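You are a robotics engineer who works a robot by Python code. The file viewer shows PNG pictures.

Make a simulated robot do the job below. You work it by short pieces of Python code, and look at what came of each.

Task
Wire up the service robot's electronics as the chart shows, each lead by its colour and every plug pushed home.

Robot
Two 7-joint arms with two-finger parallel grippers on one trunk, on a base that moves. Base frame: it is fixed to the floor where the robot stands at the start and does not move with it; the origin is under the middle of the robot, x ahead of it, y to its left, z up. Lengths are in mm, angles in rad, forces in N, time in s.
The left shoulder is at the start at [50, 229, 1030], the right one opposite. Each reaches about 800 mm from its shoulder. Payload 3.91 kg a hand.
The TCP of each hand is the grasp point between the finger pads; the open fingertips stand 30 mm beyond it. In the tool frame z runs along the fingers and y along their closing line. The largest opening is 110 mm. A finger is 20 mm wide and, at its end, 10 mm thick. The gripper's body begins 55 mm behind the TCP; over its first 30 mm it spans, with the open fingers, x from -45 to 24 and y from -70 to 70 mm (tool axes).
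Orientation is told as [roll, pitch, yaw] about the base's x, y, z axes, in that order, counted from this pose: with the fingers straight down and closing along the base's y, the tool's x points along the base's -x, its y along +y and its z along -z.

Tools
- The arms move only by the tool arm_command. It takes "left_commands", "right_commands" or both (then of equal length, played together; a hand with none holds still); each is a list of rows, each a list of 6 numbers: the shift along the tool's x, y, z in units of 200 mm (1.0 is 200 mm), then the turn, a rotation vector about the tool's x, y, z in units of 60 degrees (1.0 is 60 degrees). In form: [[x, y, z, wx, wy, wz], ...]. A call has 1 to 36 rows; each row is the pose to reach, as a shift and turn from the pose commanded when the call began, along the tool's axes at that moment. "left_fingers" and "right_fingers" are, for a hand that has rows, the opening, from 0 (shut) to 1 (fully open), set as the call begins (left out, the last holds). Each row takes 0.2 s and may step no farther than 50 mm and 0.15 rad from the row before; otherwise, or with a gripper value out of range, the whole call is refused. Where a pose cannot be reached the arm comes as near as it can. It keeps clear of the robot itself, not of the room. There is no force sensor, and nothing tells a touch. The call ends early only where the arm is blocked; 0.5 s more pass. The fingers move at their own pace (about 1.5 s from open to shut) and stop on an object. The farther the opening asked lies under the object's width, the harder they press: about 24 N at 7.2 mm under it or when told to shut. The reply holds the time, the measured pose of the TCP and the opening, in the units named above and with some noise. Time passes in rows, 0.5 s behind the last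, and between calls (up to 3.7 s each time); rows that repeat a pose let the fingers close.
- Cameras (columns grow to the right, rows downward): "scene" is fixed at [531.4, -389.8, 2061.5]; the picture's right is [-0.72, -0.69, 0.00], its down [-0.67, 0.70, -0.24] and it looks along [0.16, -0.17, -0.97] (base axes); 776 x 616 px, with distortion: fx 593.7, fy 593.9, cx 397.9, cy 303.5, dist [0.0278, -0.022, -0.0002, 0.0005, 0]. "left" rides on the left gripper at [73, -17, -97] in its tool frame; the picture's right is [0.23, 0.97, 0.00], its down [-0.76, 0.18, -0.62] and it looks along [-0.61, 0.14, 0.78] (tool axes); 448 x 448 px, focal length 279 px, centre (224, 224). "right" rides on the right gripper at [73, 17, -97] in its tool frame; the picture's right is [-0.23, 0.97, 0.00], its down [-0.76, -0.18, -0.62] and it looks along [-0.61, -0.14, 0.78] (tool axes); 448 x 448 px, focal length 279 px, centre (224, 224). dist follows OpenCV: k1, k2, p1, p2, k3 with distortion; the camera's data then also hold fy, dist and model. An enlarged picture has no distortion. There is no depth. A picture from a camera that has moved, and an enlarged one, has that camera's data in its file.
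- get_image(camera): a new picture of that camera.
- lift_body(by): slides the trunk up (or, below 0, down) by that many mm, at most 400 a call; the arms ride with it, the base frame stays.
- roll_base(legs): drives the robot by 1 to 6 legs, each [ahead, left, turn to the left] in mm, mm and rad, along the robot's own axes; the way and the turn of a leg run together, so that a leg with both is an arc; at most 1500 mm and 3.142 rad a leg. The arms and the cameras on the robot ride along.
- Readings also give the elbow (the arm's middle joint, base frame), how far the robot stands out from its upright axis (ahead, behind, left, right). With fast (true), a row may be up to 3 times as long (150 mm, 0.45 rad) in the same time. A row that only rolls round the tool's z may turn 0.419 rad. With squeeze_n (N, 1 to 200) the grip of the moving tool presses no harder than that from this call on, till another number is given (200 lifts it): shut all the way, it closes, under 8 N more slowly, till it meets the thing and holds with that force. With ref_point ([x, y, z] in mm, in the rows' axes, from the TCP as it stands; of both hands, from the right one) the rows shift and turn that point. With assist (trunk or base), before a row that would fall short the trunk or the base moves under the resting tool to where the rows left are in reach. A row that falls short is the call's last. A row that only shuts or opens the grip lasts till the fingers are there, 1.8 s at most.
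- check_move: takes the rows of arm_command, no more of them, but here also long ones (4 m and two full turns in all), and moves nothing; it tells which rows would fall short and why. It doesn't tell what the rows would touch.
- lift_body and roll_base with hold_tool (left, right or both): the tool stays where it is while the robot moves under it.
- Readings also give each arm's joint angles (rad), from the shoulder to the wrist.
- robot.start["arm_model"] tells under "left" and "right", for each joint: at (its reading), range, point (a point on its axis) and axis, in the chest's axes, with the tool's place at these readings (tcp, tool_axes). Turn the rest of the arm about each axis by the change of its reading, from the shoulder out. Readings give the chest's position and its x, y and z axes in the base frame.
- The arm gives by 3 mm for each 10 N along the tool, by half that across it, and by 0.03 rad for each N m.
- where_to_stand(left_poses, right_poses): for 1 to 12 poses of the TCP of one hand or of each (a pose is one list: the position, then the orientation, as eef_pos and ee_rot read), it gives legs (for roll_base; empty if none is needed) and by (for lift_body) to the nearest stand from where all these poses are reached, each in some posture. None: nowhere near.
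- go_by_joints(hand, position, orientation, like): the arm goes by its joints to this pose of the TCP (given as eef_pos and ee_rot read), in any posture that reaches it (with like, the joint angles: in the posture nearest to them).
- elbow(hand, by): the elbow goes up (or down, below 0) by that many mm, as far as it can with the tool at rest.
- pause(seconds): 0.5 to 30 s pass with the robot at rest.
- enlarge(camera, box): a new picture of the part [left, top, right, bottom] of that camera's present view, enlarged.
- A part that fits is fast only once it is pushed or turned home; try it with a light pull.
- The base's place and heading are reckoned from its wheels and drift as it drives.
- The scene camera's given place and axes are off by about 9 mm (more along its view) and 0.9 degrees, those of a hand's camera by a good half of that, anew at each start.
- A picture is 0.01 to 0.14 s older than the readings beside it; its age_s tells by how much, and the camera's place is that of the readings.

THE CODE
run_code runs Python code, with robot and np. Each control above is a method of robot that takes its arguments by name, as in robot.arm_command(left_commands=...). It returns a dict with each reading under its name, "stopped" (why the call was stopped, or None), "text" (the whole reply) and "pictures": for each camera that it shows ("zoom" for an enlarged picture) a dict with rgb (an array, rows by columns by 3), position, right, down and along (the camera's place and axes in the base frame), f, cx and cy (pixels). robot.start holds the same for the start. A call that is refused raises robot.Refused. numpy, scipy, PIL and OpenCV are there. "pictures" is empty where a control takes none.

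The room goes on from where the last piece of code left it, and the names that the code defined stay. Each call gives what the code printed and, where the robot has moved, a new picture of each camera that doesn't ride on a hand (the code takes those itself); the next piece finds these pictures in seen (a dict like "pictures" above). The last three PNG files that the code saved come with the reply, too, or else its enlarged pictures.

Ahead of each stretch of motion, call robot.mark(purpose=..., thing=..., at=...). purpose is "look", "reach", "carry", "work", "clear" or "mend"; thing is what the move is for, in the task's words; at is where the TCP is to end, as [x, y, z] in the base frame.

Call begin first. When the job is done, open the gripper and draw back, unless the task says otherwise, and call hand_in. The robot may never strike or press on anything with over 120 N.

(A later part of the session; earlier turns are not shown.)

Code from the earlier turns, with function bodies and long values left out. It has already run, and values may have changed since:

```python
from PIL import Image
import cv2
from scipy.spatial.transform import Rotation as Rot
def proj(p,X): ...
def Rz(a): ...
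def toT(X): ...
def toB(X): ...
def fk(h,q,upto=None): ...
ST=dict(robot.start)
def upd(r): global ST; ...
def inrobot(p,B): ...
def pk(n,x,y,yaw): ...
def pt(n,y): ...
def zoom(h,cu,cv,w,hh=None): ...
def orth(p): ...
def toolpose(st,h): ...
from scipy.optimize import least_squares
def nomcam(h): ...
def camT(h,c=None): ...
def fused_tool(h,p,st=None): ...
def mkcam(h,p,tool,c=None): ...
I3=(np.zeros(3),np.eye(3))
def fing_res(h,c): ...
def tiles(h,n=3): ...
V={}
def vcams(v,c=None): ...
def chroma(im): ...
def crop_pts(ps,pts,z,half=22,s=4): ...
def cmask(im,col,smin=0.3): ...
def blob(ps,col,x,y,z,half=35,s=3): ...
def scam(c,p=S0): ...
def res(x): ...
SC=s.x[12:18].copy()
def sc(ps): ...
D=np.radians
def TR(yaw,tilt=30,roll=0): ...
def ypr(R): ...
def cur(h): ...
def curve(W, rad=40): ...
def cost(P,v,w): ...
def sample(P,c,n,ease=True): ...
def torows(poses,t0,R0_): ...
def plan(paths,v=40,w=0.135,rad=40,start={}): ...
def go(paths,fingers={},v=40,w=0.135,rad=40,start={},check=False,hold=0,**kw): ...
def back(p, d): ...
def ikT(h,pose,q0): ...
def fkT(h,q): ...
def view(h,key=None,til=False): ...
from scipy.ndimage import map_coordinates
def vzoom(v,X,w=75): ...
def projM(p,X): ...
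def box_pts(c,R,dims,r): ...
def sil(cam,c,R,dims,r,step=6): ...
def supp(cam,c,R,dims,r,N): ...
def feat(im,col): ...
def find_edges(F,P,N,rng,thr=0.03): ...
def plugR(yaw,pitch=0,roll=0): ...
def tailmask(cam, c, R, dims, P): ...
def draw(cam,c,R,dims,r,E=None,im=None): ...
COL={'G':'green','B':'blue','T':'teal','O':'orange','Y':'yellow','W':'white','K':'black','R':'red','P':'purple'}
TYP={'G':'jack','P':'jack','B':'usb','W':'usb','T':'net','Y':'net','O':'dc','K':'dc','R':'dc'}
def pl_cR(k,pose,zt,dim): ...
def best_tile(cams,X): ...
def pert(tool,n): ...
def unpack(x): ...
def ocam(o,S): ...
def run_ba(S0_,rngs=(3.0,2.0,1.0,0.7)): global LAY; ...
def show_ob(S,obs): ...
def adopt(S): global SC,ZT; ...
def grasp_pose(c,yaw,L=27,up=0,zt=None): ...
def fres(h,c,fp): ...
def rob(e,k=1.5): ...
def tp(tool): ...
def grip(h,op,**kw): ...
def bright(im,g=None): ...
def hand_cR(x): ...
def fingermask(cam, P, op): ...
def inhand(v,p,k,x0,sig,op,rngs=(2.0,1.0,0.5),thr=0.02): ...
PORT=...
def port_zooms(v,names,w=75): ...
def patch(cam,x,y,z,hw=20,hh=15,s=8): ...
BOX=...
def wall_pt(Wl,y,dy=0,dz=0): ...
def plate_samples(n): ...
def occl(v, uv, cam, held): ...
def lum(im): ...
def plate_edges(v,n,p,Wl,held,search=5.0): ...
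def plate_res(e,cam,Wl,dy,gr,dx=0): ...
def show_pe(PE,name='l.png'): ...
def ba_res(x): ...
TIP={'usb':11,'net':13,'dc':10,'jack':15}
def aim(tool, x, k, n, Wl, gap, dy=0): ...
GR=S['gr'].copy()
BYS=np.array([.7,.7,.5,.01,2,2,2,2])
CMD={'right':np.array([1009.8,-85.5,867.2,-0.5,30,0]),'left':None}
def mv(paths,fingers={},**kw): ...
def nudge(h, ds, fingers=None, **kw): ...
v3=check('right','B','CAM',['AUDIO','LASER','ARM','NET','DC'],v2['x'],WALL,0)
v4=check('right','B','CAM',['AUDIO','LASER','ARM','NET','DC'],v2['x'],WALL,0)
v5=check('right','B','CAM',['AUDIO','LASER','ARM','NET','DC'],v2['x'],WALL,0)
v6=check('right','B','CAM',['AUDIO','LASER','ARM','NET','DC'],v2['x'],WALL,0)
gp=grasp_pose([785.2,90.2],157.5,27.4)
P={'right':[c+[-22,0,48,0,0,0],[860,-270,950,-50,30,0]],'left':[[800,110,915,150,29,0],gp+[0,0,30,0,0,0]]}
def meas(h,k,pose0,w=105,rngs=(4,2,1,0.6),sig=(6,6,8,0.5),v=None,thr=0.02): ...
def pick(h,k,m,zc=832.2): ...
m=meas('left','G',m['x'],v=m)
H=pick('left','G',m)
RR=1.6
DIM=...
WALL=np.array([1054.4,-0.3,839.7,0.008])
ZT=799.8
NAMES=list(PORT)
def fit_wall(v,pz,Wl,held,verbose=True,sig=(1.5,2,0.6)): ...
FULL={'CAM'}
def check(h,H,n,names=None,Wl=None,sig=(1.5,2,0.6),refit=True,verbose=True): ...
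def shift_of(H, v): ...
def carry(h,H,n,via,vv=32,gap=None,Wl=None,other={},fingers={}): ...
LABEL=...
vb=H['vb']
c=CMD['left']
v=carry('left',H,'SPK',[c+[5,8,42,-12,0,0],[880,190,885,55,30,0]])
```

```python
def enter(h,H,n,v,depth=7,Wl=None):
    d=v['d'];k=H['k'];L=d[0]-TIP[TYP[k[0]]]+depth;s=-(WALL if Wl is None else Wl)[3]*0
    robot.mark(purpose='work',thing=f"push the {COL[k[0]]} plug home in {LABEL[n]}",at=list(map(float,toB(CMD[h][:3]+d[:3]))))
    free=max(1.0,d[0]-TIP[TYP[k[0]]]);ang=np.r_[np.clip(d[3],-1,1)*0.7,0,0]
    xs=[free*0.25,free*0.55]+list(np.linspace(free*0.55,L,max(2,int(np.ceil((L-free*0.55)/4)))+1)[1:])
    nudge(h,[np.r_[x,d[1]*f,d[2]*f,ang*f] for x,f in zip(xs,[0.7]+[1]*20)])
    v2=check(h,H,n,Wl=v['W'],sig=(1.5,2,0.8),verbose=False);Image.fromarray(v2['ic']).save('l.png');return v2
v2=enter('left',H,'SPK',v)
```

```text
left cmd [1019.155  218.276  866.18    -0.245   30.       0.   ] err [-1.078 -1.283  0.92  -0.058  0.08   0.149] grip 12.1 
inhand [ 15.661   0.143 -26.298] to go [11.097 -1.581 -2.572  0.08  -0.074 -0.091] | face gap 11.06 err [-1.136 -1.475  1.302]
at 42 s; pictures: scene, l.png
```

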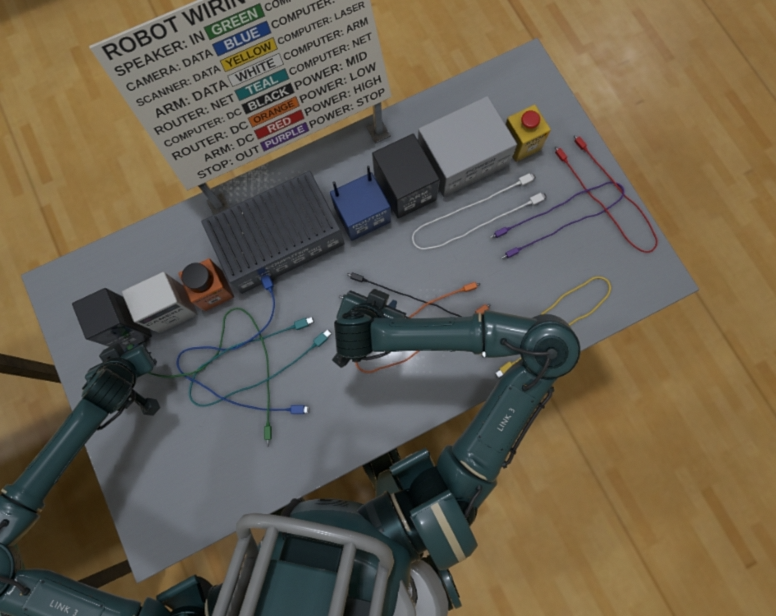

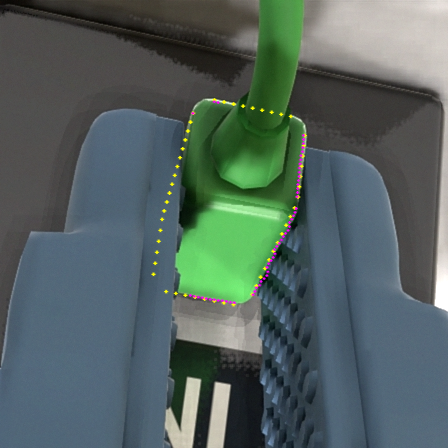

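```python
CH0=np.array([434.6,-125.5,1030.0]);HD0=-0.3305
def fk_tool(h,q):
    t,R,_,_=fk(h,q);A=Rz(HD0);return CH0+A@t,A@R
for nm,vv in [('r1',V['r1']),('r2',V['r2']),('g1a',V['g1a']),('p1',V['p1']),('p2',V['p2']),('v3',v3),('v4',v4),('v5',v5),('v6',v6),('l1',V['l1']),('l2',V['l2']),('m',m),('va',H['va']),('vb',H['vb']),('v',v),('v2',v2)]:
    h=vv['h'];st=vv['st'];f=tp(fk_tool(h,st[h+'_joint angles']));tn,Rn=nomcam(h)
    e=tp(toolpose(st,h));Rc=orth(vv['full'])@Rn.T;cm=tp((vv['full']['position']-Rc@tn,Rc))
    print(f'{nm:4s}','fk',f[:3].round(1),'eef-fk',(e-f).round(2),'cam-fk',(cm-f)[:3].round(2),'chest',(toT(st['chest position'])-toT(CH0)).round(1))
print(v['W'],v2['W'],v2['by'],[(e['n'],e['o'],len(e['E'])) for e in v2['pe']])
show_pe(v['pe']+v2['pe'])
```

```text
r1   fk [822.6 -29.1 935.3] eef-fk [ 0.32 -0.55  2.36 -0.08 -0.18 -0.05] cam-fk [0.71 0.1  2.69] chest [-0.1  0.1  0.5]
r2   fk [821.4 -29.8 858.8] eef-fk [-0.28 -0.68 -1.21 -0.1  -0.02 -0.02] cam-fk [ 0.36 -0.38 -1.2 ] chest [-0.1 -0.3 -0.8]
g1a  fk [819.9 -29.4 833.5] eef-fk [ 0.42 -1.13 -0.59 -0.03 -0.09  0.07] cam-fk [-0.8  -1.09  0.07] chest [-0.1 -0.3 -0.8]
p1   fk [994.8 -88.4 864.1] eef-fk [-1.21 -0.57 -0.41 -0.04 -0.1  -0.09] cam-fk [ 0.24 -0.34 -1.21] chest [-0.1 -0.3 -0.5]
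p2   fk [1010.   -84.5  867.6] eef-fk [-0.7  -0.87 -0.28 -0.07 -0.06  0.02] cam-fk [-0.24 -0.76 -1.38] chest [-0.1 -0.3 -0.5]
v3   fk [1025.6  -87.5  867.2] eef-fk [-0.83  0.88  1.62 -0.03 -0.06  0.02] cam-fk [ 1.13 -0.61 -1.06] chest [-1.  -0.2 -0.4]
v4   fk [1027.1  -86.5  866.6] eef-fk [-0.61 -1.18  0.73 -0.05  0.07 -0.11] cam-fk [-0.58 -0.7  -0.49] chest [-1.3 -0.5 -0.4]
v5   fk [1027.3  -86.9  867.1] eef-fk [-0.5  -0.89  0.45  0.02  0.08 -0.04] cam-fk [-0.28  0.07  0.78] chest [-1.6 -0.3 -0.4]
v6   fk [1025.4  -87.4  867.4] eef-fk [ 0.9  -0.45 -0.51  0.04  0.    0.01] cam-fk [ 1.55 -1.01  0.38] chest [ 1.  -0.7  0.5]
l1   fk [790.  261.6 998.8] eef-fk [ 0.55  1.05 -0.28  0.09  0.09 -0.02] cam-fk [-0.77 -0.37  1.57] chest [-0.1  0.1  0.5]
l2   fk [ 790.2  262.  1001. ] eef-fk [ 0.34  0.58 -2.49  0.03  0.08  0.06] cam-fk [-1.01 -0.75 -0.66] chest [-0.1 -0.3 -0.8]
m    fk [796.4  85.4 863. ] eef-fk [-1.05 -0.31 -0.32 -0.02 -0.05 -0.08] cam-fk [ 1.74 -0.87 -0.68] chest [ 0.5 -0.9  0.4]
va   fk [798.1  83.9 833. ] eef-fk [-1.79 -0.69 -2.08  0.1   0.11  0.03] cam-fk [ 0.26 -1.15 -0.4 ] chest [ 0.6 -1.   0.4]
vb   fk [797.9  83.9 832.7] eef-fk [-1.49 -0.66 -1.78  0.05 -0.05  0.01] cam-fk [ 0.46 -1.16 -0.02] chest [ 0.5 -0.9  0.4]
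v    fk [1005.4  216.   865.4] eef-fk [-0.08  0.73 -0.1   0.05  0.08 -0.03] cam-fk [ 0.27 -0.13 -1.85] chest [ 0.5 -0.9  0.4]
v2   fk [1018.4  218.2  866.9] eef-fk [-0.34 -1.21  0.21  0.02  0.24  0.16] cam-fk [-0.43 -1.8   0.96] chest [-0.3  0.3 -1.1]
[1056.13     0.837  838.349    0.004] [1057.451   -1.379  838.585    0.005] [ 0.    -0.271  0.     0.     0.     0.     0.     0.   ] [('CAMERA', array([-1.75,  0.75]), 100)]
at 42 s; pictures: l.png
```

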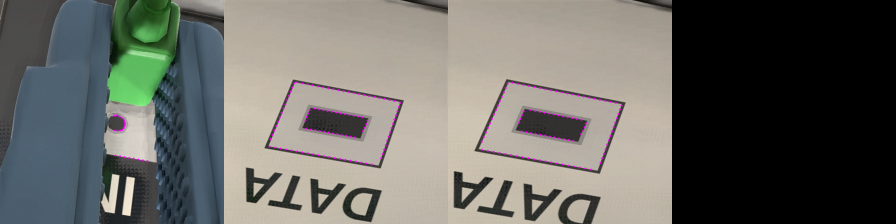

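```python
FKO=np.array([-0.1,-0.55,-0.2])
def fk_now(h,st=None):
    st=ST if st is None else st
    t,R=fk_tool(h,st[h+'_joint angles']);return t+toB(FKO),R
def fused_tool(h,p,st=None):
    st=ST if st is None else st
    t1,R1=toolpose(st,h); tn,Rn=nomcam(h); R2=orth(p)@Rn.T;t3,R3=fk_now(h,st)
    R=Rot.from_matrix([R1,R2,R3]).mean().as_matrix(); t2=p['position']-R@tn
    return 0.2*t1+0.2*t2+0.6*t3,R
def nudge(h,ds,fingers=None,**kw):
    c0=CMD[h];ps=[c0+np.r_[d,np.zeros(6-len(d))] for d in ds];a={h+'_commands':torows(ps,toB(c0[:3]),TR(*c0[3:]))}
    if fingers is not None: a[h+'_fingers']=float(fingers/110)
    r=upd(robot.arm_command(**a,**kw));CMD[h]=ps[-1];e=tp(fk_now(h))-CMD[h];e[3]=(e[3]+180)%360-180
    print(h,'cmd',CMD[h].round(1),'fk err',e.round(2),'grip',ST[h+'_gripper_width'],r['stopped'] or '');return r
PORT['SPK']+=0.9;PORT['CAMERA']-=0.3
nudge('left',[[4,0,0],[7.5,0,0],[10,0,0],[12,0,0]])
v3=check('left',H,'SPK',sig=(1,1,0.5));Image.fromarray(v3['ic']).save('l.png')
```

```text
left cmd [1031.2  218.3  866.2   -0.2   30.     0. ] fk err [-6.07 -1.05 -0.61 -0.21 -0.96  0.2 ] grip 12.1 
wall [1055.07     0.196  838.499    0.008] by {1: 0.24} [('CAMERA', 94, 1.2)]
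inhand [ 15.354   0.11  -26.311] to go [ 3.199  0.442 -1.425  0.03   0.829 -0.086] | face gap 3.59 err [-6.722 -0.916  0.085]
at 43 s; pictures: scene, l.png
```

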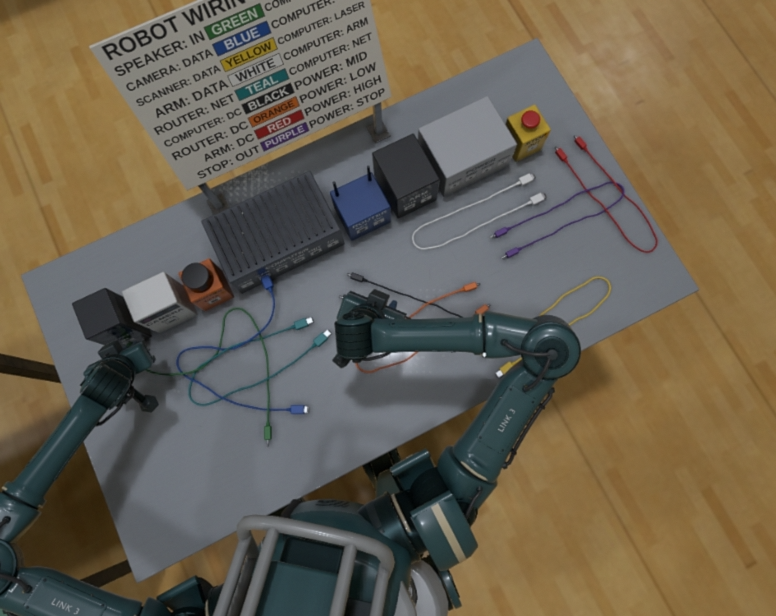

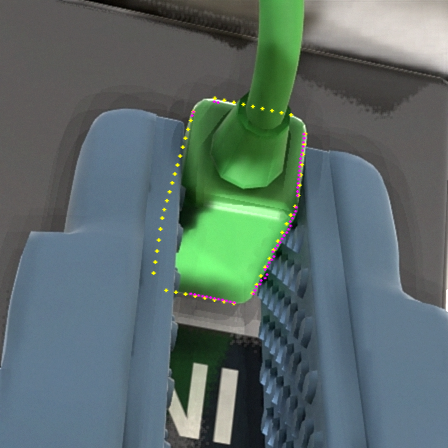

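```python
nudge('left',[[2,0,0],[4,0,0]])
v4=check('left',H,'SPK',sig=(1,1,0.5));Image.fromarray(np.hstack([v3['ic'],v4['ic']])).save('l.png')
```

```text
left cmd [1035.2  218.3  866.2   -0.2   30.     0. ] fk err [-6.44 -0.44  0.55 -0.15 -1.12  0.24] grip 12.1 
wall [1055.684    0.118  838.588    0.008] by {1: 0.2} [('CAMERA', 100, 1.1)]
inhand [ 15.315   0.066 -26.313] to go [ 0.531  0.266 -1.749  0.057  1.057 -0.163] | face gap 1.03 err [-7.353 -0.779  0.497]
at 43 s; pictures: scene, l.png
```

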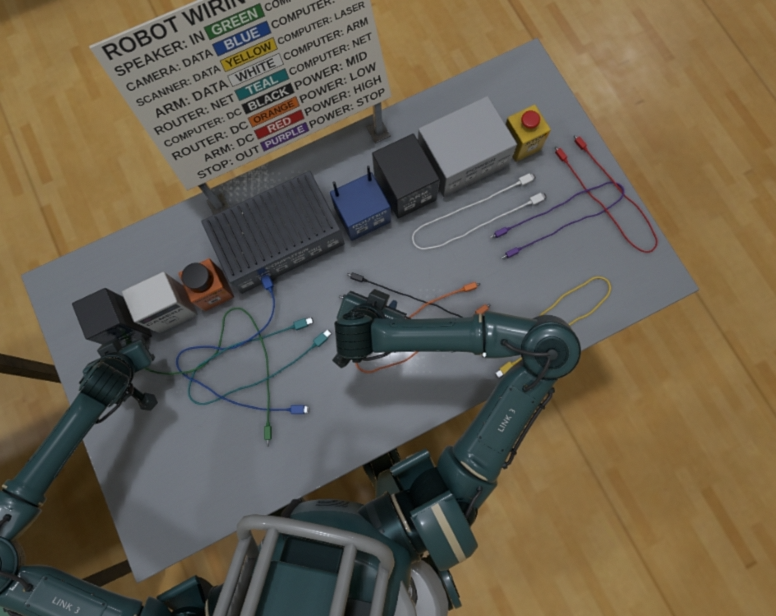

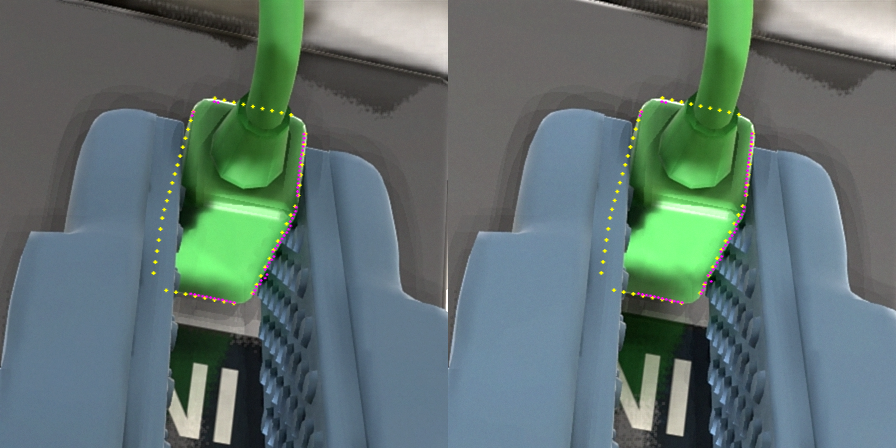

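```python
nudge('left',[[1.5,0,0],[3,0,0]])
v5=check('left',H,'SPK',sig=(1,1,0.5));Image.fromarray(np.hstack([v4['ic'],v5['ic']])).save('l.png')
```

```text
left cmd [1038.2  218.3  866.2   -0.2   30.     0. ] fk err [-8.43 -0.62 -0.38 -0.15 -1.42  0.28] grip 12.1 
wall [1054.789    0.431  838.74     0.009] by {1: 0.36} [('CAMERA', 86, 0.8)]
inhand [ 15.291   0.066 -26.316] to go [-1.281  0.55  -1.342 -0.066  1.314 -0.195] | face gap -0.66 err [-9.246 -0.726  0.245]
at 44 s; pictures: scene, l.png
```

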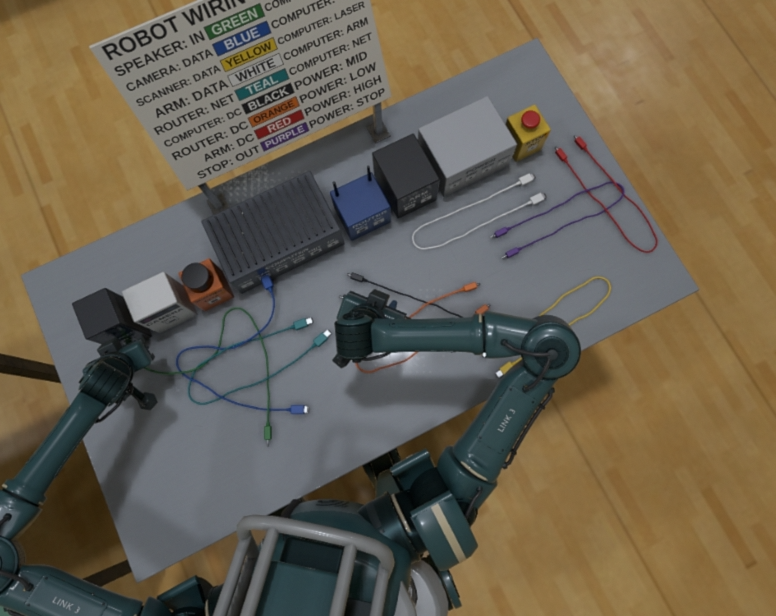

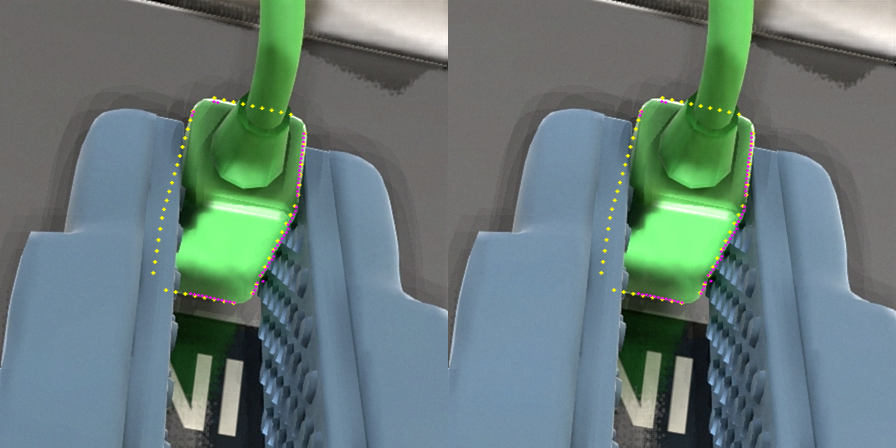

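```python
def strip(v,H):
    # height of the plate's top edge over the plug's front top edge, in the picture (mm)
    p=v['z'];cam=mkcam(v['h'],p,I3);c,R=hand_cR(H['x']);dim=DIM[TYP[H['k'][0]]];sy=1 if v['h']=='left' else -1
    zs=np.arange(4,14,0.05);ys=sy*np.linspace(0,dim[1]/2-2.5,7)
    X=c+R[:,0]*dim[0]/2+ys[:,None,None]*R[:,1]+zs[None,:,None]*R[:,2];U=projM(cam,X)[0]
    smp=lambda F:map_coordinates(F,[U[...,1]-.5,U[...,0]-.5],order=1).mean(0)
    g=-np.gradient(smp(feat(p['rgb'],COL[H['k'][0]])));a=zs[np.argmax(g*(zs<8.3))]
    g2=-np.gradient(smp(lum(p['rgb'])));b=zs[np.argmax(g2*(zs>a+1.0))];return round(float(a),2),round(float(b),2)
nudge('left',[[1.5,0,0]])
v6=check('left',H,'SPK',sig=(1,1,0.5),verbose=False)
print([strip(q,H) for q in(v3,v4,v5,v6)])
Image.fromarray(np.hstack([v5['ic'],v6['ic']])).save('l.png')
```

```text
left cmd [1039.7  218.3  866.2   -0.2   30.     0. ] fk err [-9.21 -1.06 -0.3  -0.18 -1.53  0.31] grip 12.1 
inhand [ 15.434   0.102 -26.307] to go [-1.783  0.665 -1.179 -0.066  1.406 -0.244] | face gap -1.12 err [-10.359  -1.029   0.08 ]
[(5.05, 9.45), (5.05, 8.0), (5.05, 7.6), (5.2, 7.65)]
at 44 s; pictures: scene, l.png
```

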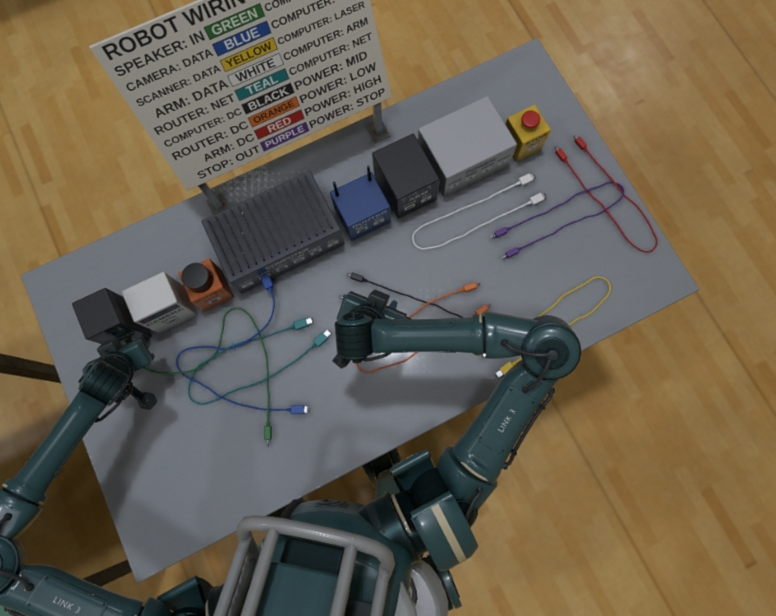

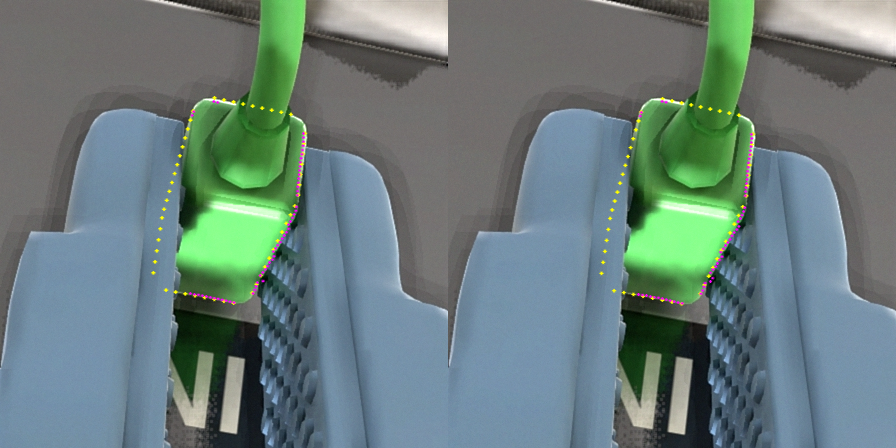

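```python
def pull(h,H,n,v):
    e=(v['est']-CMD[h]);back=e[0]+27*D(e[4])-1.4
    robot.mark(purpose='work',thing=f"light pull on the {COL[H['k'][0]]} plug",at=list(map(float,toB(CMD[h][:3]+[back,0,0]))))
    nudge(h,[[back*0.55,0,0],[back,0,0]])
    w=check(h,H,n,Wl=v['W'],sig=(1,1,0.5),verbose=False);print('strip',strip(v,H),'->',strip(w,H));return w
def release(h,H,n,op=None):
    op=DIM[TYP[H['k'][0]]][1]+9 if op is None else op
    robot.mark(purpose='clear',thing=f"{COL[H['k'][0]]} plug in {LABEL[n]}",at=list(map(float,toB(CMD[h][:3]+[-22,0,48]))))
    grip(h,op);FULL.add(n)
def scene_meas(k,pose0,rngs=(5,2.5,1.2,0.8),sig=(8,8,15),thr=0.02):
    dim=DIM[TYP[k[0]]];x0=np.array(pose0[:3],float);x=x0.copy();uv=proj(scam(SC),toB([x[0],x[1],ZT+6]))
    p=zoom('scene',uv[0],uv[1],129);cam=scam(SC,p);F=feat(p['rgb'],COL[k[0]])
    cR=lambda x:(toB([x[0],x[1],ZT+dim[2]/2]),plugR(x[2]))
    for rng in rngs:
        c,R=cR(x);P,N=sil(cam,c,R,dim,RR,2.5);m=tailmask(cam,c,R,dim,P);P,N=P[m],N[m]
        E,ok=find_edges(F,P,N,max(3,rng*cam['f']/projM(cam,c)[1]),thr);E,N=E[ok],N[ok]
        x=least_squares(lambda x:np.r_[rob((E*N).sum(1)-supp(cam,*cR(x),dim,RR,N),2)/(0.3*np.sqrt(len(E))),(x-x0)/sig],x).x
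    im=draw(cam,*cR(x),dim,RR);u=projM(cam,cR(x)[0])[0];print(k,'scene',x)
    return x,cv2.getRectSubPix(im,(260,260),tuple(map(float,u)))
w=pull('left',H,'SPK',v6)
x,im=scene_meas('G',[761.3,46.1,156]);Image.fromarray(im).save('x1.png')
```

```text
left cmd [1027.2  218.3  866.2   -0.2   30.     0. ] fk err [-0.03 -0.45  0.06 -0.13  0.05  0.14] grip 12.1 
inhand [ 15.55    0.11  -26.295] to go [ 1.275 -0.137 -1.37  -0.195 -0.072 -0.106] | face gap 1.24 err [ 0.221 -0.454  0.075]
strip (5.2, 7.65) -> (5.3, 8.1)
G scene [760.185  46.803 156.002]
at 45 s; pictures: scene, x1.png
```

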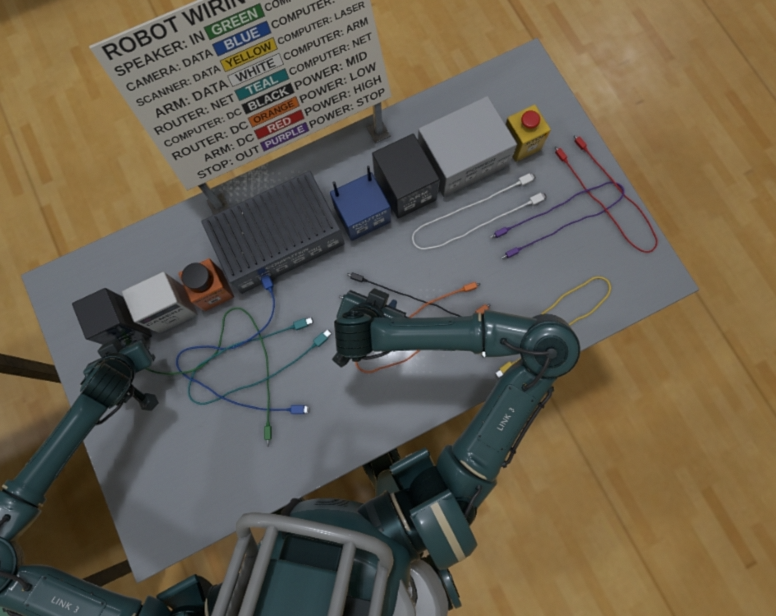

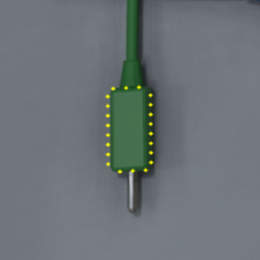

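```python
cr=lambda q:cv2.resize(bright(q['z']['rgb'])[230:390,140:300],None,fx=2.5,fy=2.5,interpolation=cv2.INTER_CUBIC)
Image.fromarray(np.hstack([cr(v4),cr(v6),cr(w)])).save('l.png')
for q in (v2,v3,v4,v5,v6,w):
    r_=fit_wall(q,q['pz'],WALL,None,False,(30,30,30));print(toT(q['st']['chest position']).round(1),tp(fk_now('left',q['st'])).round(2),'rel to CAMERA plate',(toT(wall_pt(r_[0],PORT['CAMERA'],r_[1][1]))-r_[2][:3]).round(2),strip(q,H))
```

```text
[ 451.3   26.1 1028.9] [1018.32  217.66  866.69   -0.32   29.84   -0.02] rel to CAMERA plate [ 40.78 -96.8  -29.24] (5.3, 11.65)
[ 448.5   25.6 1029.1] [1025.08  217.23  865.57   -0.45   29.04    0.2 ] rel to CAMERA plate [ 33.96 -96.39 -29.1 ] (5.05, 9.45)
[ 448.7   25.5 1029. ] [1028.72  217.83  866.73   -0.39   28.88    0.24] rel to CAMERA plate [ 30.45 -96.34 -29.05] (5.05, 8.0)
[ 448.4   25.5 1029.1] [1029.73  217.66  865.8    -0.4    28.58    0.28] rel to CAMERA plate [ 29.81 -96.47 -29.37] (5.05, 7.6)
[ 448.    25.6 1029.1] [1030.44  217.22  865.88   -0.42   28.47    0.31] rel to CAMERA plate [ 27.5  -95.41 -28.12] (5.2, 7.65)
[ 450.4   25.9 1030.5] [1027.2   217.82  866.24   -0.38   30.05    0.14] rel to CAMERA plate [ 30.16 -96.51 -28.  ] (5.3, 8.1)
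at 45 s; pictures: l.png
```

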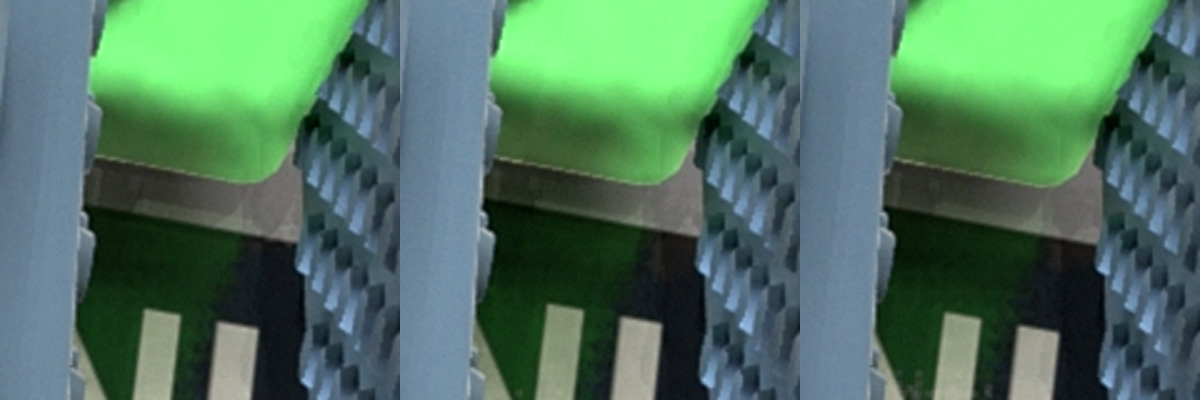

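```python
def fk_full(h,st):
    t,R,_,_=fk(h,st[h+'_joint angles']);A=np.array(st['chest axes'],float).T;U,_,Vt=np.linalg.svd(A);A=U@Vt
    return np.array(st['chest position'])+A@t,A@R
E_=[]
for nm,vv in [('r1',V['r1']),('r2',V['r2']),('g1a',V['g1a']),('p1',V['p1']),('p2',V['p2']),('l1',V['l1']),('l2',V['l2']),('m',m),('va',H['va']),('v',v),('v2',v2),('v3',v3),('v4',v4),('v5',v5),('v6',v6),('w',w)]:
    h=vv['h'];st=vv['st'];f=tp(fk_full(h,st));tn,Rn=nomcam(h)
    e=tp(toolpose(st,h));Rc=orth(vv['full'])@Rn.T;cm=tp((vv['full']['position']-Rc@tn,Rc));E_.append(np.r_[(e-f),(cm-f)])
    print(f'{nm:4s}','fk',f[:3].round(1),'eef-fk',(e-f).round(2),'cam-fk',(cm-f).round(2),st['chest axes'][2])
print(np.mean(E_,0),np.std(E_,0))
```

```text
r1   fk [822.5 -29.  935.9] eef-fk [ 0.43 -0.66  1.83 -0.09 -0.17 -0.06] cam-fk [ 0.83 -0.    2.15  0.04  0.05 -0.14] [-0.0001, 0.0, 1.0]
r2   fk [821.3 -30.  858. ] eef-fk [-0.17 -0.46 -0.41 -0.11 -0.02 -0.02] cam-fk [ 0.47 -0.17 -0.4  -0.07 -0.04 -0.  ] [0.0, 0.0, 1.0]
g1a  fk [819.8 -29.6 832.7] eef-fk [ 0.54 -0.92  0.21 -0.03 -0.09  0.07] cam-fk [-0.69 -0.88  0.87 -0.11 -0.11 -0.04] [0.0, 0.0, 1.0]
p1   fk [994.7 -88.7 863.6] eef-fk [-1.12 -0.25  0.11 -0.04 -0.1  -0.09] cam-fk [ 0.33 -0.02 -0.69  0.11 -0.01  0.02] [0.0, -0.0001, 1.0]
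p2   fk [1009.9  -84.7  867.1] eef-fk [-0.59 -0.68  0.22 -0.08 -0.06  0.02] cam-fk [-0.13 -0.57 -0.88 -0.   -0.14 -0.08] [0.0, 0.0, 1.0]
l1   fk [789.8 261.7 999.3] eef-fk [ 0.7   0.95 -0.81  0.09  0.09 -0.02] cam-fk [-0.62 -0.47  1.04  0.01  0.1   0.01] [-0.0001, 0.0, 1.0]
l2   fk [ 790.1  261.8 1000.2] eef-fk [ 0.49  0.8  -1.69  0.02  0.08  0.06] cam-fk [-0.86 -0.54  0.14 -0.06  0.09  0.08] [0.0, 0.0, 1.0]
m    fk [796.9  84.6 863.5] eef-fk [-1.58  0.53 -0.75 -0.03 -0.04 -0.07] cam-fk [ 1.21 -0.03 -1.12  0.08 -0.07  0.08] [-0.0001, 0.0001, 1.0]
va   fk [798.6  83.  833.4] eef-fk [-2.32  0.22 -2.46  0.1   0.11  0.03] cam-fk [-0.28 -0.24 -0.78  0.    0.04  0.02] [0.0, -0.0001, 1.0]
v    fk [1005.9  215.2  865.7] eef-fk [-0.56  1.54 -0.45  0.04  0.08 -0.03] cam-fk [-0.21  0.69 -2.19  0.01 -0.01 -0.02] [0.0001, 0.0, 1.0]
v2   fk [1018.1  218.6  866. ] eef-fk [-0.04 -1.61  1.12  0.01  0.22  0.16] cam-fk [-0.14 -2.19  1.88 -0.14  0.23  0.03] [-0.0003, 0.0, 1.0]
v3   fk [1022.4  217.7  866.1] eef-fk [ 1.09  0.2   1.66 -0.07  0.05 -0.2 ] cam-fk [ 1.13 -0.47  0.86 -0.01  0.09 -0.02] [-0.0021, 0.0007, 1.0]
v4   fk [1026.3  218.2  867.1] eef-fk [-0.76 -1.23 -0.25 -0.15 -0.01 -0.09] cam-fk [ 1.12 -1.28 -0.8  -0.19 -0.03 -0.04] [-0.002, 0.0007, 1.0]
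v5   fk [1027.   218.1  866.5] eef-fk [ 0.36 -0.34  1.17 -0.01  0.1  -0.09] cam-fk [ 1.01 -1.18  0.46 -0.13 -0.03 -0.1 ] [-0.0023, 0.0008, 1.0]
v6   fk [1027.3  217.7  866.9] eef-fk [ 0.16 -0.08  0.7  -0.11  0.01 -0.  ] cam-fk [ 0.39 -0.75 -0.7   0.03  0.04 -0.09] [-0.0028, 0.0011, 1.0]
w    fk [1026.2  218.2  867. ] eef-fk [ 2.14 -0.28 -0.42 -0.01  0.07  0.01] cam-fk [ 1.1  -0.53 -1.13  0.06 -0.01 -0.11] [-0.0001, 0.0001, 1.0]
[-0.077 -0.141 -0.015 -0.029  0.02  -0.021  0.291 -0.54  -0.081 -0.024  0.012 -0.024] [1.043 0.801 1.12  0.069 0.096 0.08  0.698 0.633 1.155 0.082 0.086 0.064]
at 45 s; pictures: none, as the robot has not moved
```

```python
def fk_now(h,st=None):
    t,R=fk_full(h,ST if st is None else st);return t+toB([0.1,-0.3,0]),R
def fused_tool(h,p,st=None):
    st=ST if st is None else st
    t1,R1=toolpose(st,h); tn,Rn=nomcam(h); R2=orth(p)@Rn.T;t3,R3=fk_now(h,st)
    R=Rot.from_matrix([R1,R2,R3]).mean().as_matrix(); t2=p['position']-R@tn
    return 0.15*t1+0.15*t2+0.7*t3,R
nudge('left',[[-2.8,0,0]])
w2=check('left',H,'SPK',sig=(1,1,0.5),verbose=False);print(tp(fk_now('left')),strip(w2,H))
Image.fromarray(np.hstack([cr(v6),cr(w),cr(w2)])).save('l.png')
```

```text
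left cmd [1024.4  218.3  866.2   -0.2   30.     0. ] fk err [ 1.8  -0.51  0.42 -0.08  0.4   0.02] grip 12.1 
inhand [ 15.58    0.122 -26.293] to go [ 0.893 -0.308 -0.903 -0.123 -0.497  0.063] | face gap 0.66 err [ 2.342 -0.441  0.078]
[1026.236  217.765  866.596   -0.323   30.396    0.015] (5.3, 8.2)
at 45 s; pictures: scene, l.png
```

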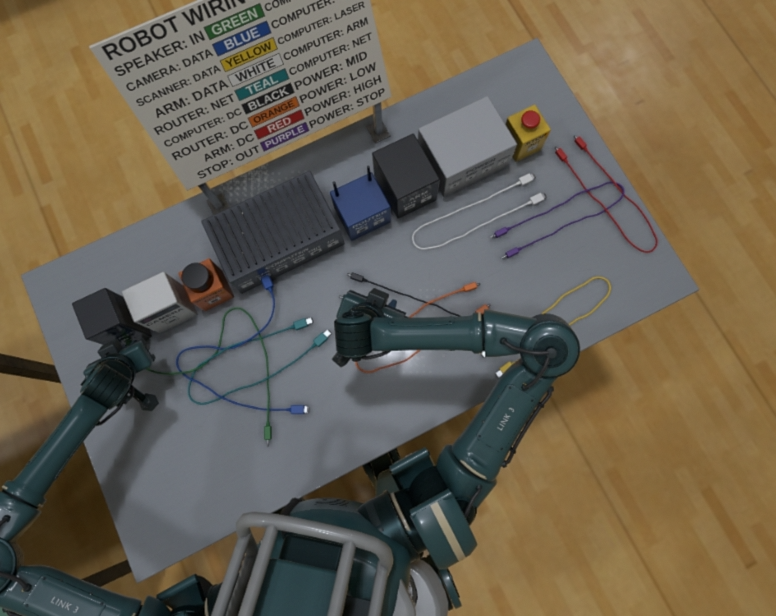

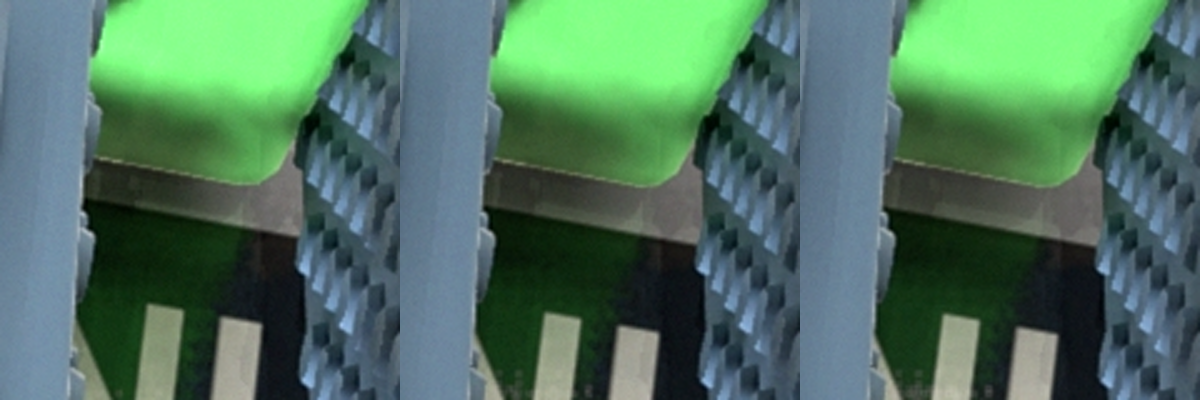

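```python
def pull(h,H,n,v):
    e=(v['est']-CMD[h]);back=e[0]+27*D(e[4])-1.7
    robot.mark(purpose='work',thing=f"light pull on the {COL[H['k'][0]]} plug",at=list(map(float,toB(CMD[h][:3]+[back,0,0]))))
    nudge(h,[[back*0.55,0,0],[back,0,0]])
    w=check(h,H,n,Wl=v['W'],sig=(1,1,0.5),verbose=False)
    fx=lambda q:round(q['est'][0]+27*D(q['est'][4]-30),2)
    print('strip',strip(v,H),'->',strip(w,H),'face x',fx(v),'->',fx(w));return w
def reach(h,k,x,via,what,op=None,other={},fingers={},vv=38,up=30,yaw=None):
    gp=grasp_pose(x,x[2] if yaw is None else yaw,27.4);P={h:via+[gp+[0,0,up+25,0,0,0],gp+[0,0,up,0,0,0]],**other}
    txt=mv(P,check=True,v=vv,rad=45)
    if not txt.startswith('every'): print(txt);return None
    robot.mark(purpose='reach',thing=what,at=list(map(float,toB(gp[:3]))))
    mv(P,{h:DIM[TYP[k[0]]][1]+13 if op is None else op,**fingers},v=vv,rad=45)
    m=meas(h,k,x);Image.fromarray(np.hstack([bright(m['full']['rgb']),m['im']])).save('l.png');return m
DIM['jack']=np.array([27.5,12.7,12.4])
release('left',H,'SPK',25.7)
c=CMD['left']
m=reach('left','G',x,[c+[-25,0,50,0,0,0]],'green lead, second plug')
Image.fromarray(zoom('scene',130,350,129)['rgb']).save('x1.png')
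```

```text
left grip 25.8 at [1024.527  217.036  864.9     -0.217   30.08     0.   ] t 46.1
left rows 24 at [770.9    40.904 862.9   155.885  30.023  -0.05 ] grip 25.8 q [1.997, 0.089, -2.054, 1.674, -0.728, 1.457, 0.833]
G pose [759.199  46.694 156.164  -0.517] tool [771.183  40.112 862.823 155.875  29.963  -0.017] err [-1.426 -1.159  1.023 -0.127 -0.037 -0.017]
at 51 s; pictures: scene, l.png, x1.png
```

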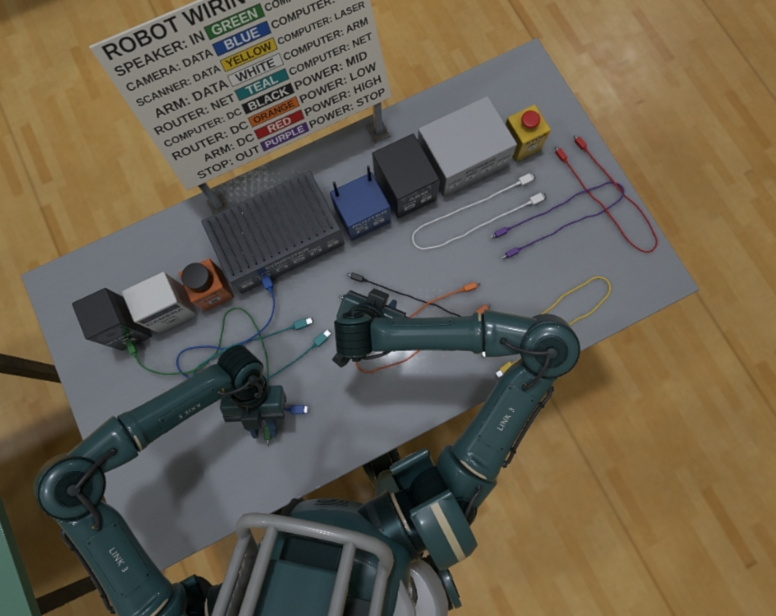

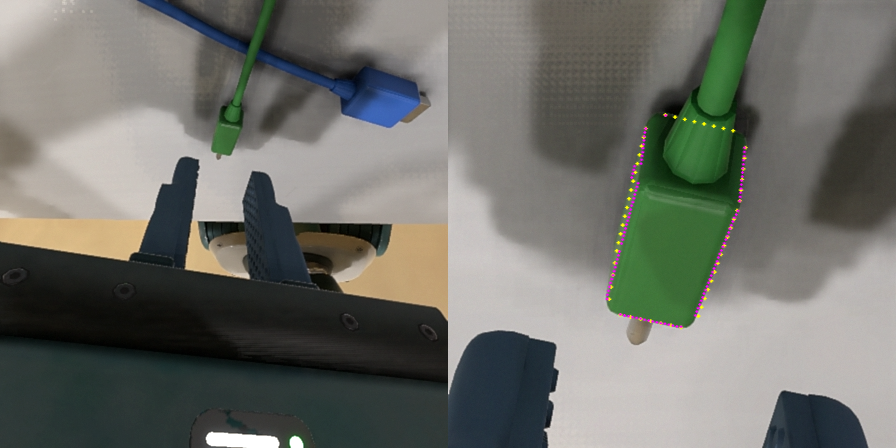

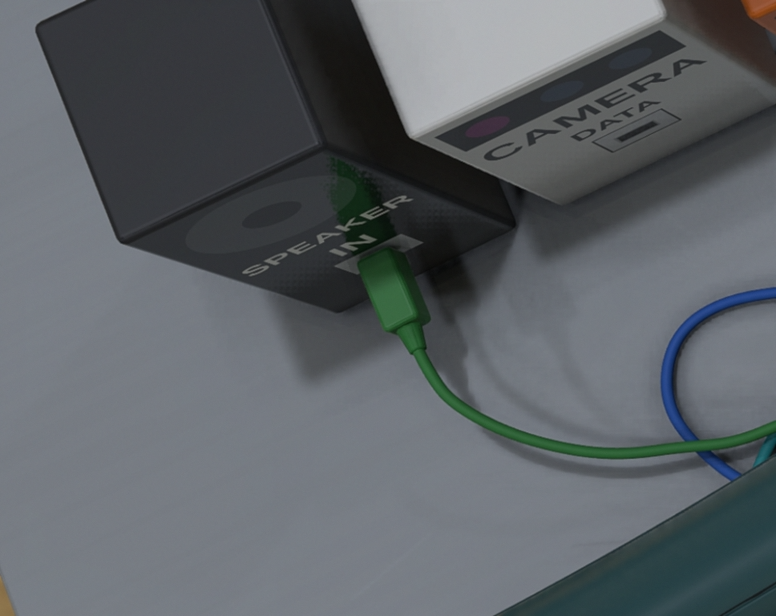

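```python
def pick(h,k,m,zc=832.2):
    x=m['x'];gp=grasp_pose(x,x[2],27.4);tg=CMD[h]+(gp-m['est']);tg[2]=zc;tg[4]=30;tg[5]=0;tg[3]=CMD[h][3]+((gp[3]-m['est'][3]+180)%360-180)
    c=CMD[h].copy();d=tg-c
    nudge(h,[d*np.array([.5,.5,.25,.5,.5,.5]),d*np.array([.9,.9,.6,.9,.9,.9]),d*np.array([1,1,.88,1,1,1]),d])
    va=view(h);t,R=va['tool'];va['z']=vzoom(va,t+R@[0,0,26],100)
    grip(h,0)
    return held(h,k,va)
def held(h,k,va):
    vb=view(h);t,R=vb['tool'];vb['z']=vzoom(vb,t+R@[0,0,26],100)
    c0=ZT+DIM[TYP[k[0]]][2]/2-(tp(va['tool'])[2]+tp(vb['tool'])[2]+CMD[h][2]+0.5)/3
    xb,ib=inhand(vb,vb['z'],k,[13.6,0,c0,0,0,0],np.array([3,0.5,0.15,0.1,0.5,0.3]),ST[h+'_gripper_width'],rngs=(2.5,1,0.5))
    print('c0',round(c0,2),'inhand',xb);Image.fromarray(np.hstack([bright(va['z']['rgb']),ib])).save('g.png')
    ok=abs(ST[h+'_gripper_width']-(DIM[TYP[k[0]]][1]-0.7))<1.0 and abs(xb[0]-13.8)<2.5 and abs(xb[1])<0.8
    return dict(x=xb,va=va,vb=vb,k=k,ok=ok)
H=pick('left','G',m)
if H['ok']:
    c=CMD['left']
    v=carry('left',H,'AUDIO',[c+[8,6,45,-12,0,0],[880,30,890,60,30,0]])
```

```text
left cmd [773.1  42.4 832.2 156.3  30.    0. ] fk err [ 0.32  0.01  0.54  0.14 -0.04  0.02] grip 25.8 
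left grip 11.8 at [774.296  42.098 833.    156.372  30.023   0.   ] t 53.0
c0 -26.83 inhand [ 13.707  -0.125 -26.926  -0.033  -0.111   0.202]
left rows 23 at [1003.773  -47.644  865.7     -0.331   30.195    0.099] grip 11.7 q [1.862, -0.058, -1.962, 1.312, -1.716, 1.147, -1.709]
wall [1054.653    0.093  838.81     0.007] by {2: -0.23, 3: 0.0} [('SCAN', 108, 0.5), ('AUDIO', 16, 0.3), ('LASER', 108, 0.4), ('ARM', 73, 0.5)]
inhand [ 13.897  -0.105 -27.001] to go [22.935  0.359  0.342  0.033 -0.159 -0.117] | face gap 22.86 err [-0.837 -0.148 -1.141]
at 58 s; pictures: scene, g.png, l.png
```

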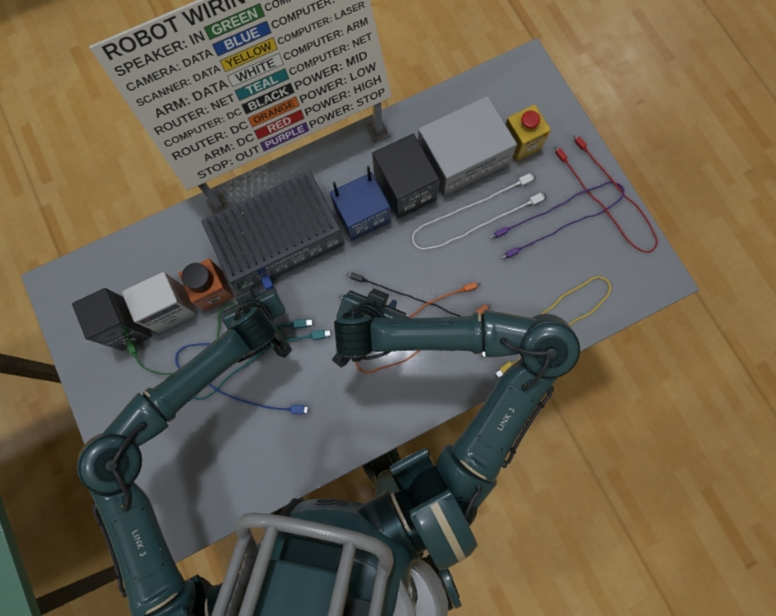

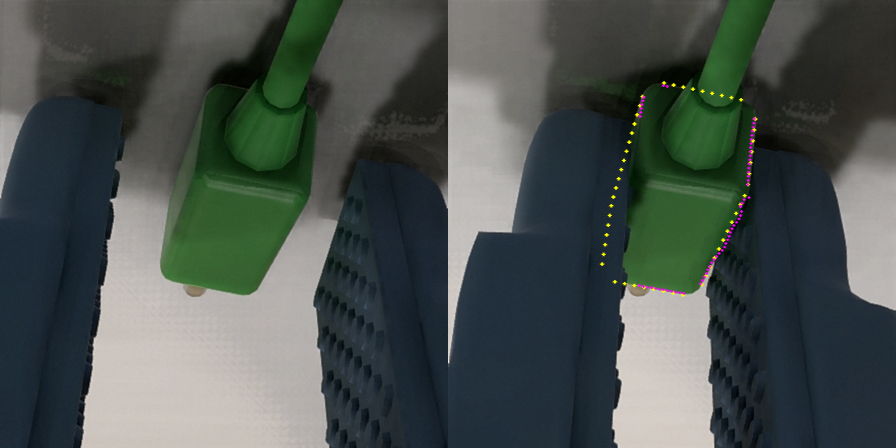

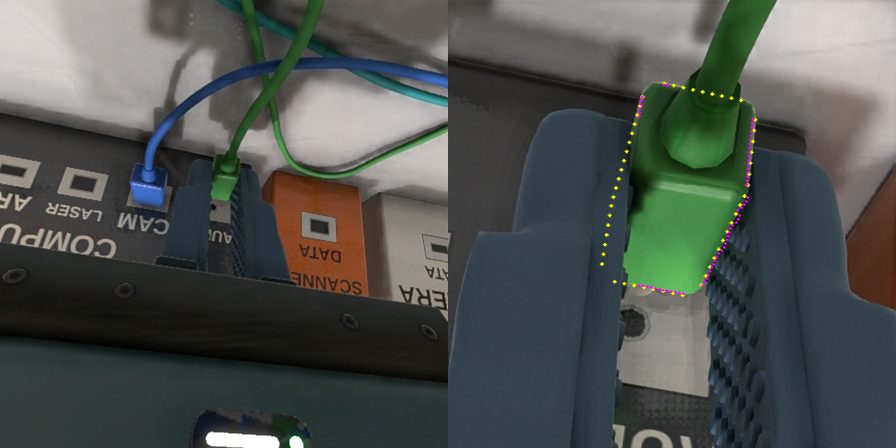

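```python
ENT={'jack':8.5,'usb':6.0,'net':7.5,'dc':5.5}
def insert(h,H,n,v,dz=0.0,over=11.5):
    k=H['k'];ty=TYP[k[0]];d=v['d'].copy();d[2]+=dz;c0=CMD[h].copy();e0=tp(fk_now(h))-c0
    robot.mark(purpose='work',thing=f"push the {COL[k[0]]} plug home in {LABEL[n]}",at=list(map(float,toB(c0[:3]+d[:3]))))
    free=max(1.0,d[0]-TIP[ty]);ang=np.r_[np.clip(d[3],-1,1)*0.7,0,0];L=d[0]-ENT[ty]
    xs=[free*0.25,free*0.6]+list(np.linspace(free*0.6,L,max(2,int(np.ceil((L-free*0.6)/4)))+1)[1:])
    nudge(h,[np.r_[x,d[1]*f,d[2]*f,ang*f] for x,f in zip(xs,[0.7]+[1]*20)])
    e=tp(fk_now(h))-CMD[h]-e0
    if e[0]<-2.2 or e[4]<-0.42:
        print('resistance at entry',e);w=check(h,H,n,Wl=v['W']);Image.fromarray(w['ic']).save('l.png');return w,False
    return seat(h,H,n,v,ENT[ty]+over)
def seat(h,H,n,v,T):
    nudge(h,[[T*f,0,0] for f in((0.2,0.42,0.64,0.82,0.94,1) if T>8 else (0.5,1))])
    w=check(h,H,n,Wl=v['W'],sig=(1,1,0.6),verbose=False);print('strip',strip(w,H));Image.fromarray(w['ic']).save('l.png')
    e=w['est']-CMD[h];return w,bool(w['d'][0]+27*D(w['d'][4])<0.9 and e[0]<-9.8)
w,ok=insert('left',H,'AUDIO',v,dz=0.55);print(ok)
if ok:
    w2=pull('left',H,'AUDIO',w);Image.fromarray(np.hstack([w['ic'],w2['ic']])).save('l.png')
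```

```text
left cmd [1019.   -46.9  867.5   -0.4   30.     0. ] fk err [-1.64 -0.64 -0.09  0.11 -0.27  0.16] grip 11.7 
left cmd [1039.   -46.9  867.5   -0.4   30.     0. ] fk err [-11.78  -1.33  -1.18   0.16  -1.5    0.58] grip 11.7 
inhand [ 13.7    -0.078 -27.018] to go [-0.47   0.619 -1.501 -0.203  1.435 -0.608] | face gap 0.21 err [-11.987  -1.338  -0.943]
strip (5.25, 8.25)
True
left cmd [1024.6  -46.9  867.5   -0.4   30.     0. ] fk err [ 1.45 -1.11 -1.12  0.08  0.22  0.01] grip 11.7 
inhand [ 13.657  -0.092 -27.014] to go [ 0.561 -0.002 -0.642  0.035 -0.212 -0.052] | face gap 0.46 err [ 1.743 -1.19  -0.943]
strip (5.25, 8.25) -> (5.25, 8.6) face x 1026.33 -> 1026.48
at 62 s; pictures: scene, l.png
```

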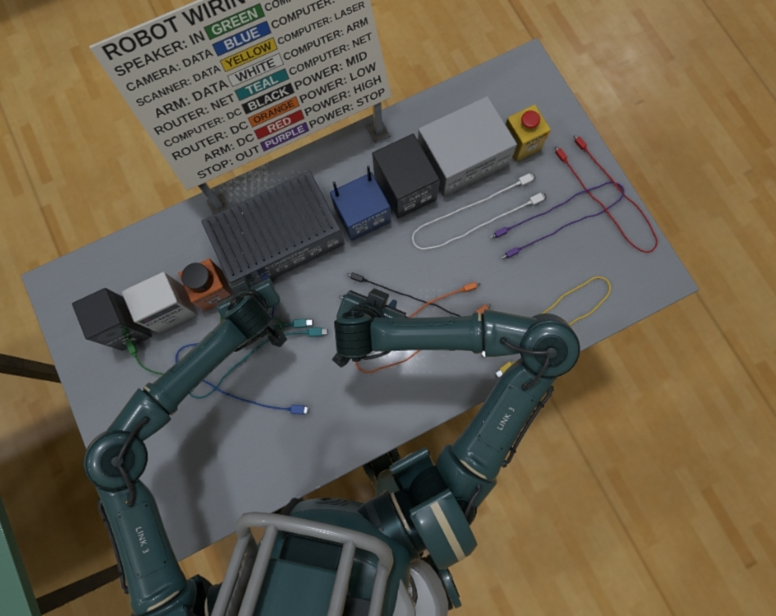

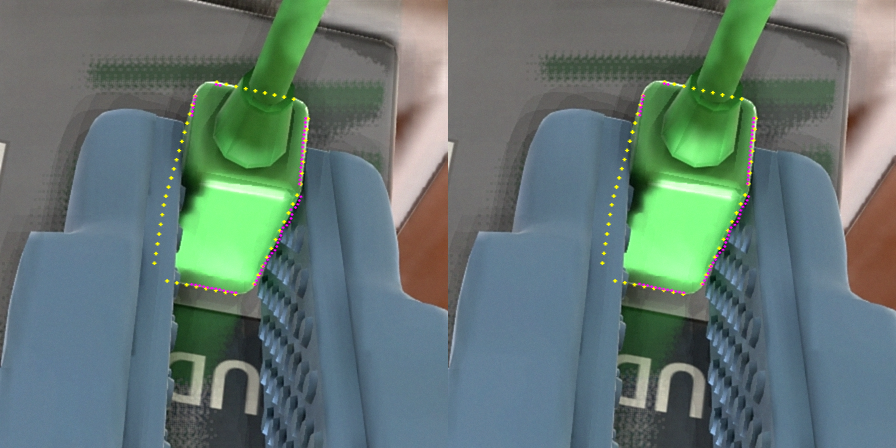

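```python
x,im=scene_meas('B',[776,-27,-116]);
release('left',H,'AUDIO',22)
cl=CMD['left']
m=reach('right','B',x,[[835,-210,930,-70,30,0]],'blue lead, second plug',other={'left':[cl+[-25,0,55,0,0,0],[900,170,980,20,25,0],[790,320,1000,45,20,0]]},vv=40)
Image.fromarray(zoom('scene',290,300,129)['rgb']).save('x1.png')
```

```text
B scene [ 774.681  -27.124 -116.   ]
left grip 21.8 at [1024.965  -45.809  866.8     -0.36    29.908   -0.05 ] t 62.4
right rows 14 at [ 780.759  -14.249  862.    -115.954   30.195    0.099] grip 31.0 q [2.021, 0.047, -2.033, 1.754, -0.967, 1.592, 0.346]
left rows 14 at [788.213 318.685 999.8    44.93   20.225  -0.161] grip 21.8 q [2.492, 1.145, -1.983, 2.302, -1.354, 1.765, -1.307]
B pose [ 774.386  -28.643 -118.043   -0.06 ] tool [ 780.509  -15.204  862.193 -115.997   30.206    0.081] err [-0.134 -0.304  0.393  0.003  0.206  0.081]
at 66 s; pictures: scene, l.png, x1.png
```

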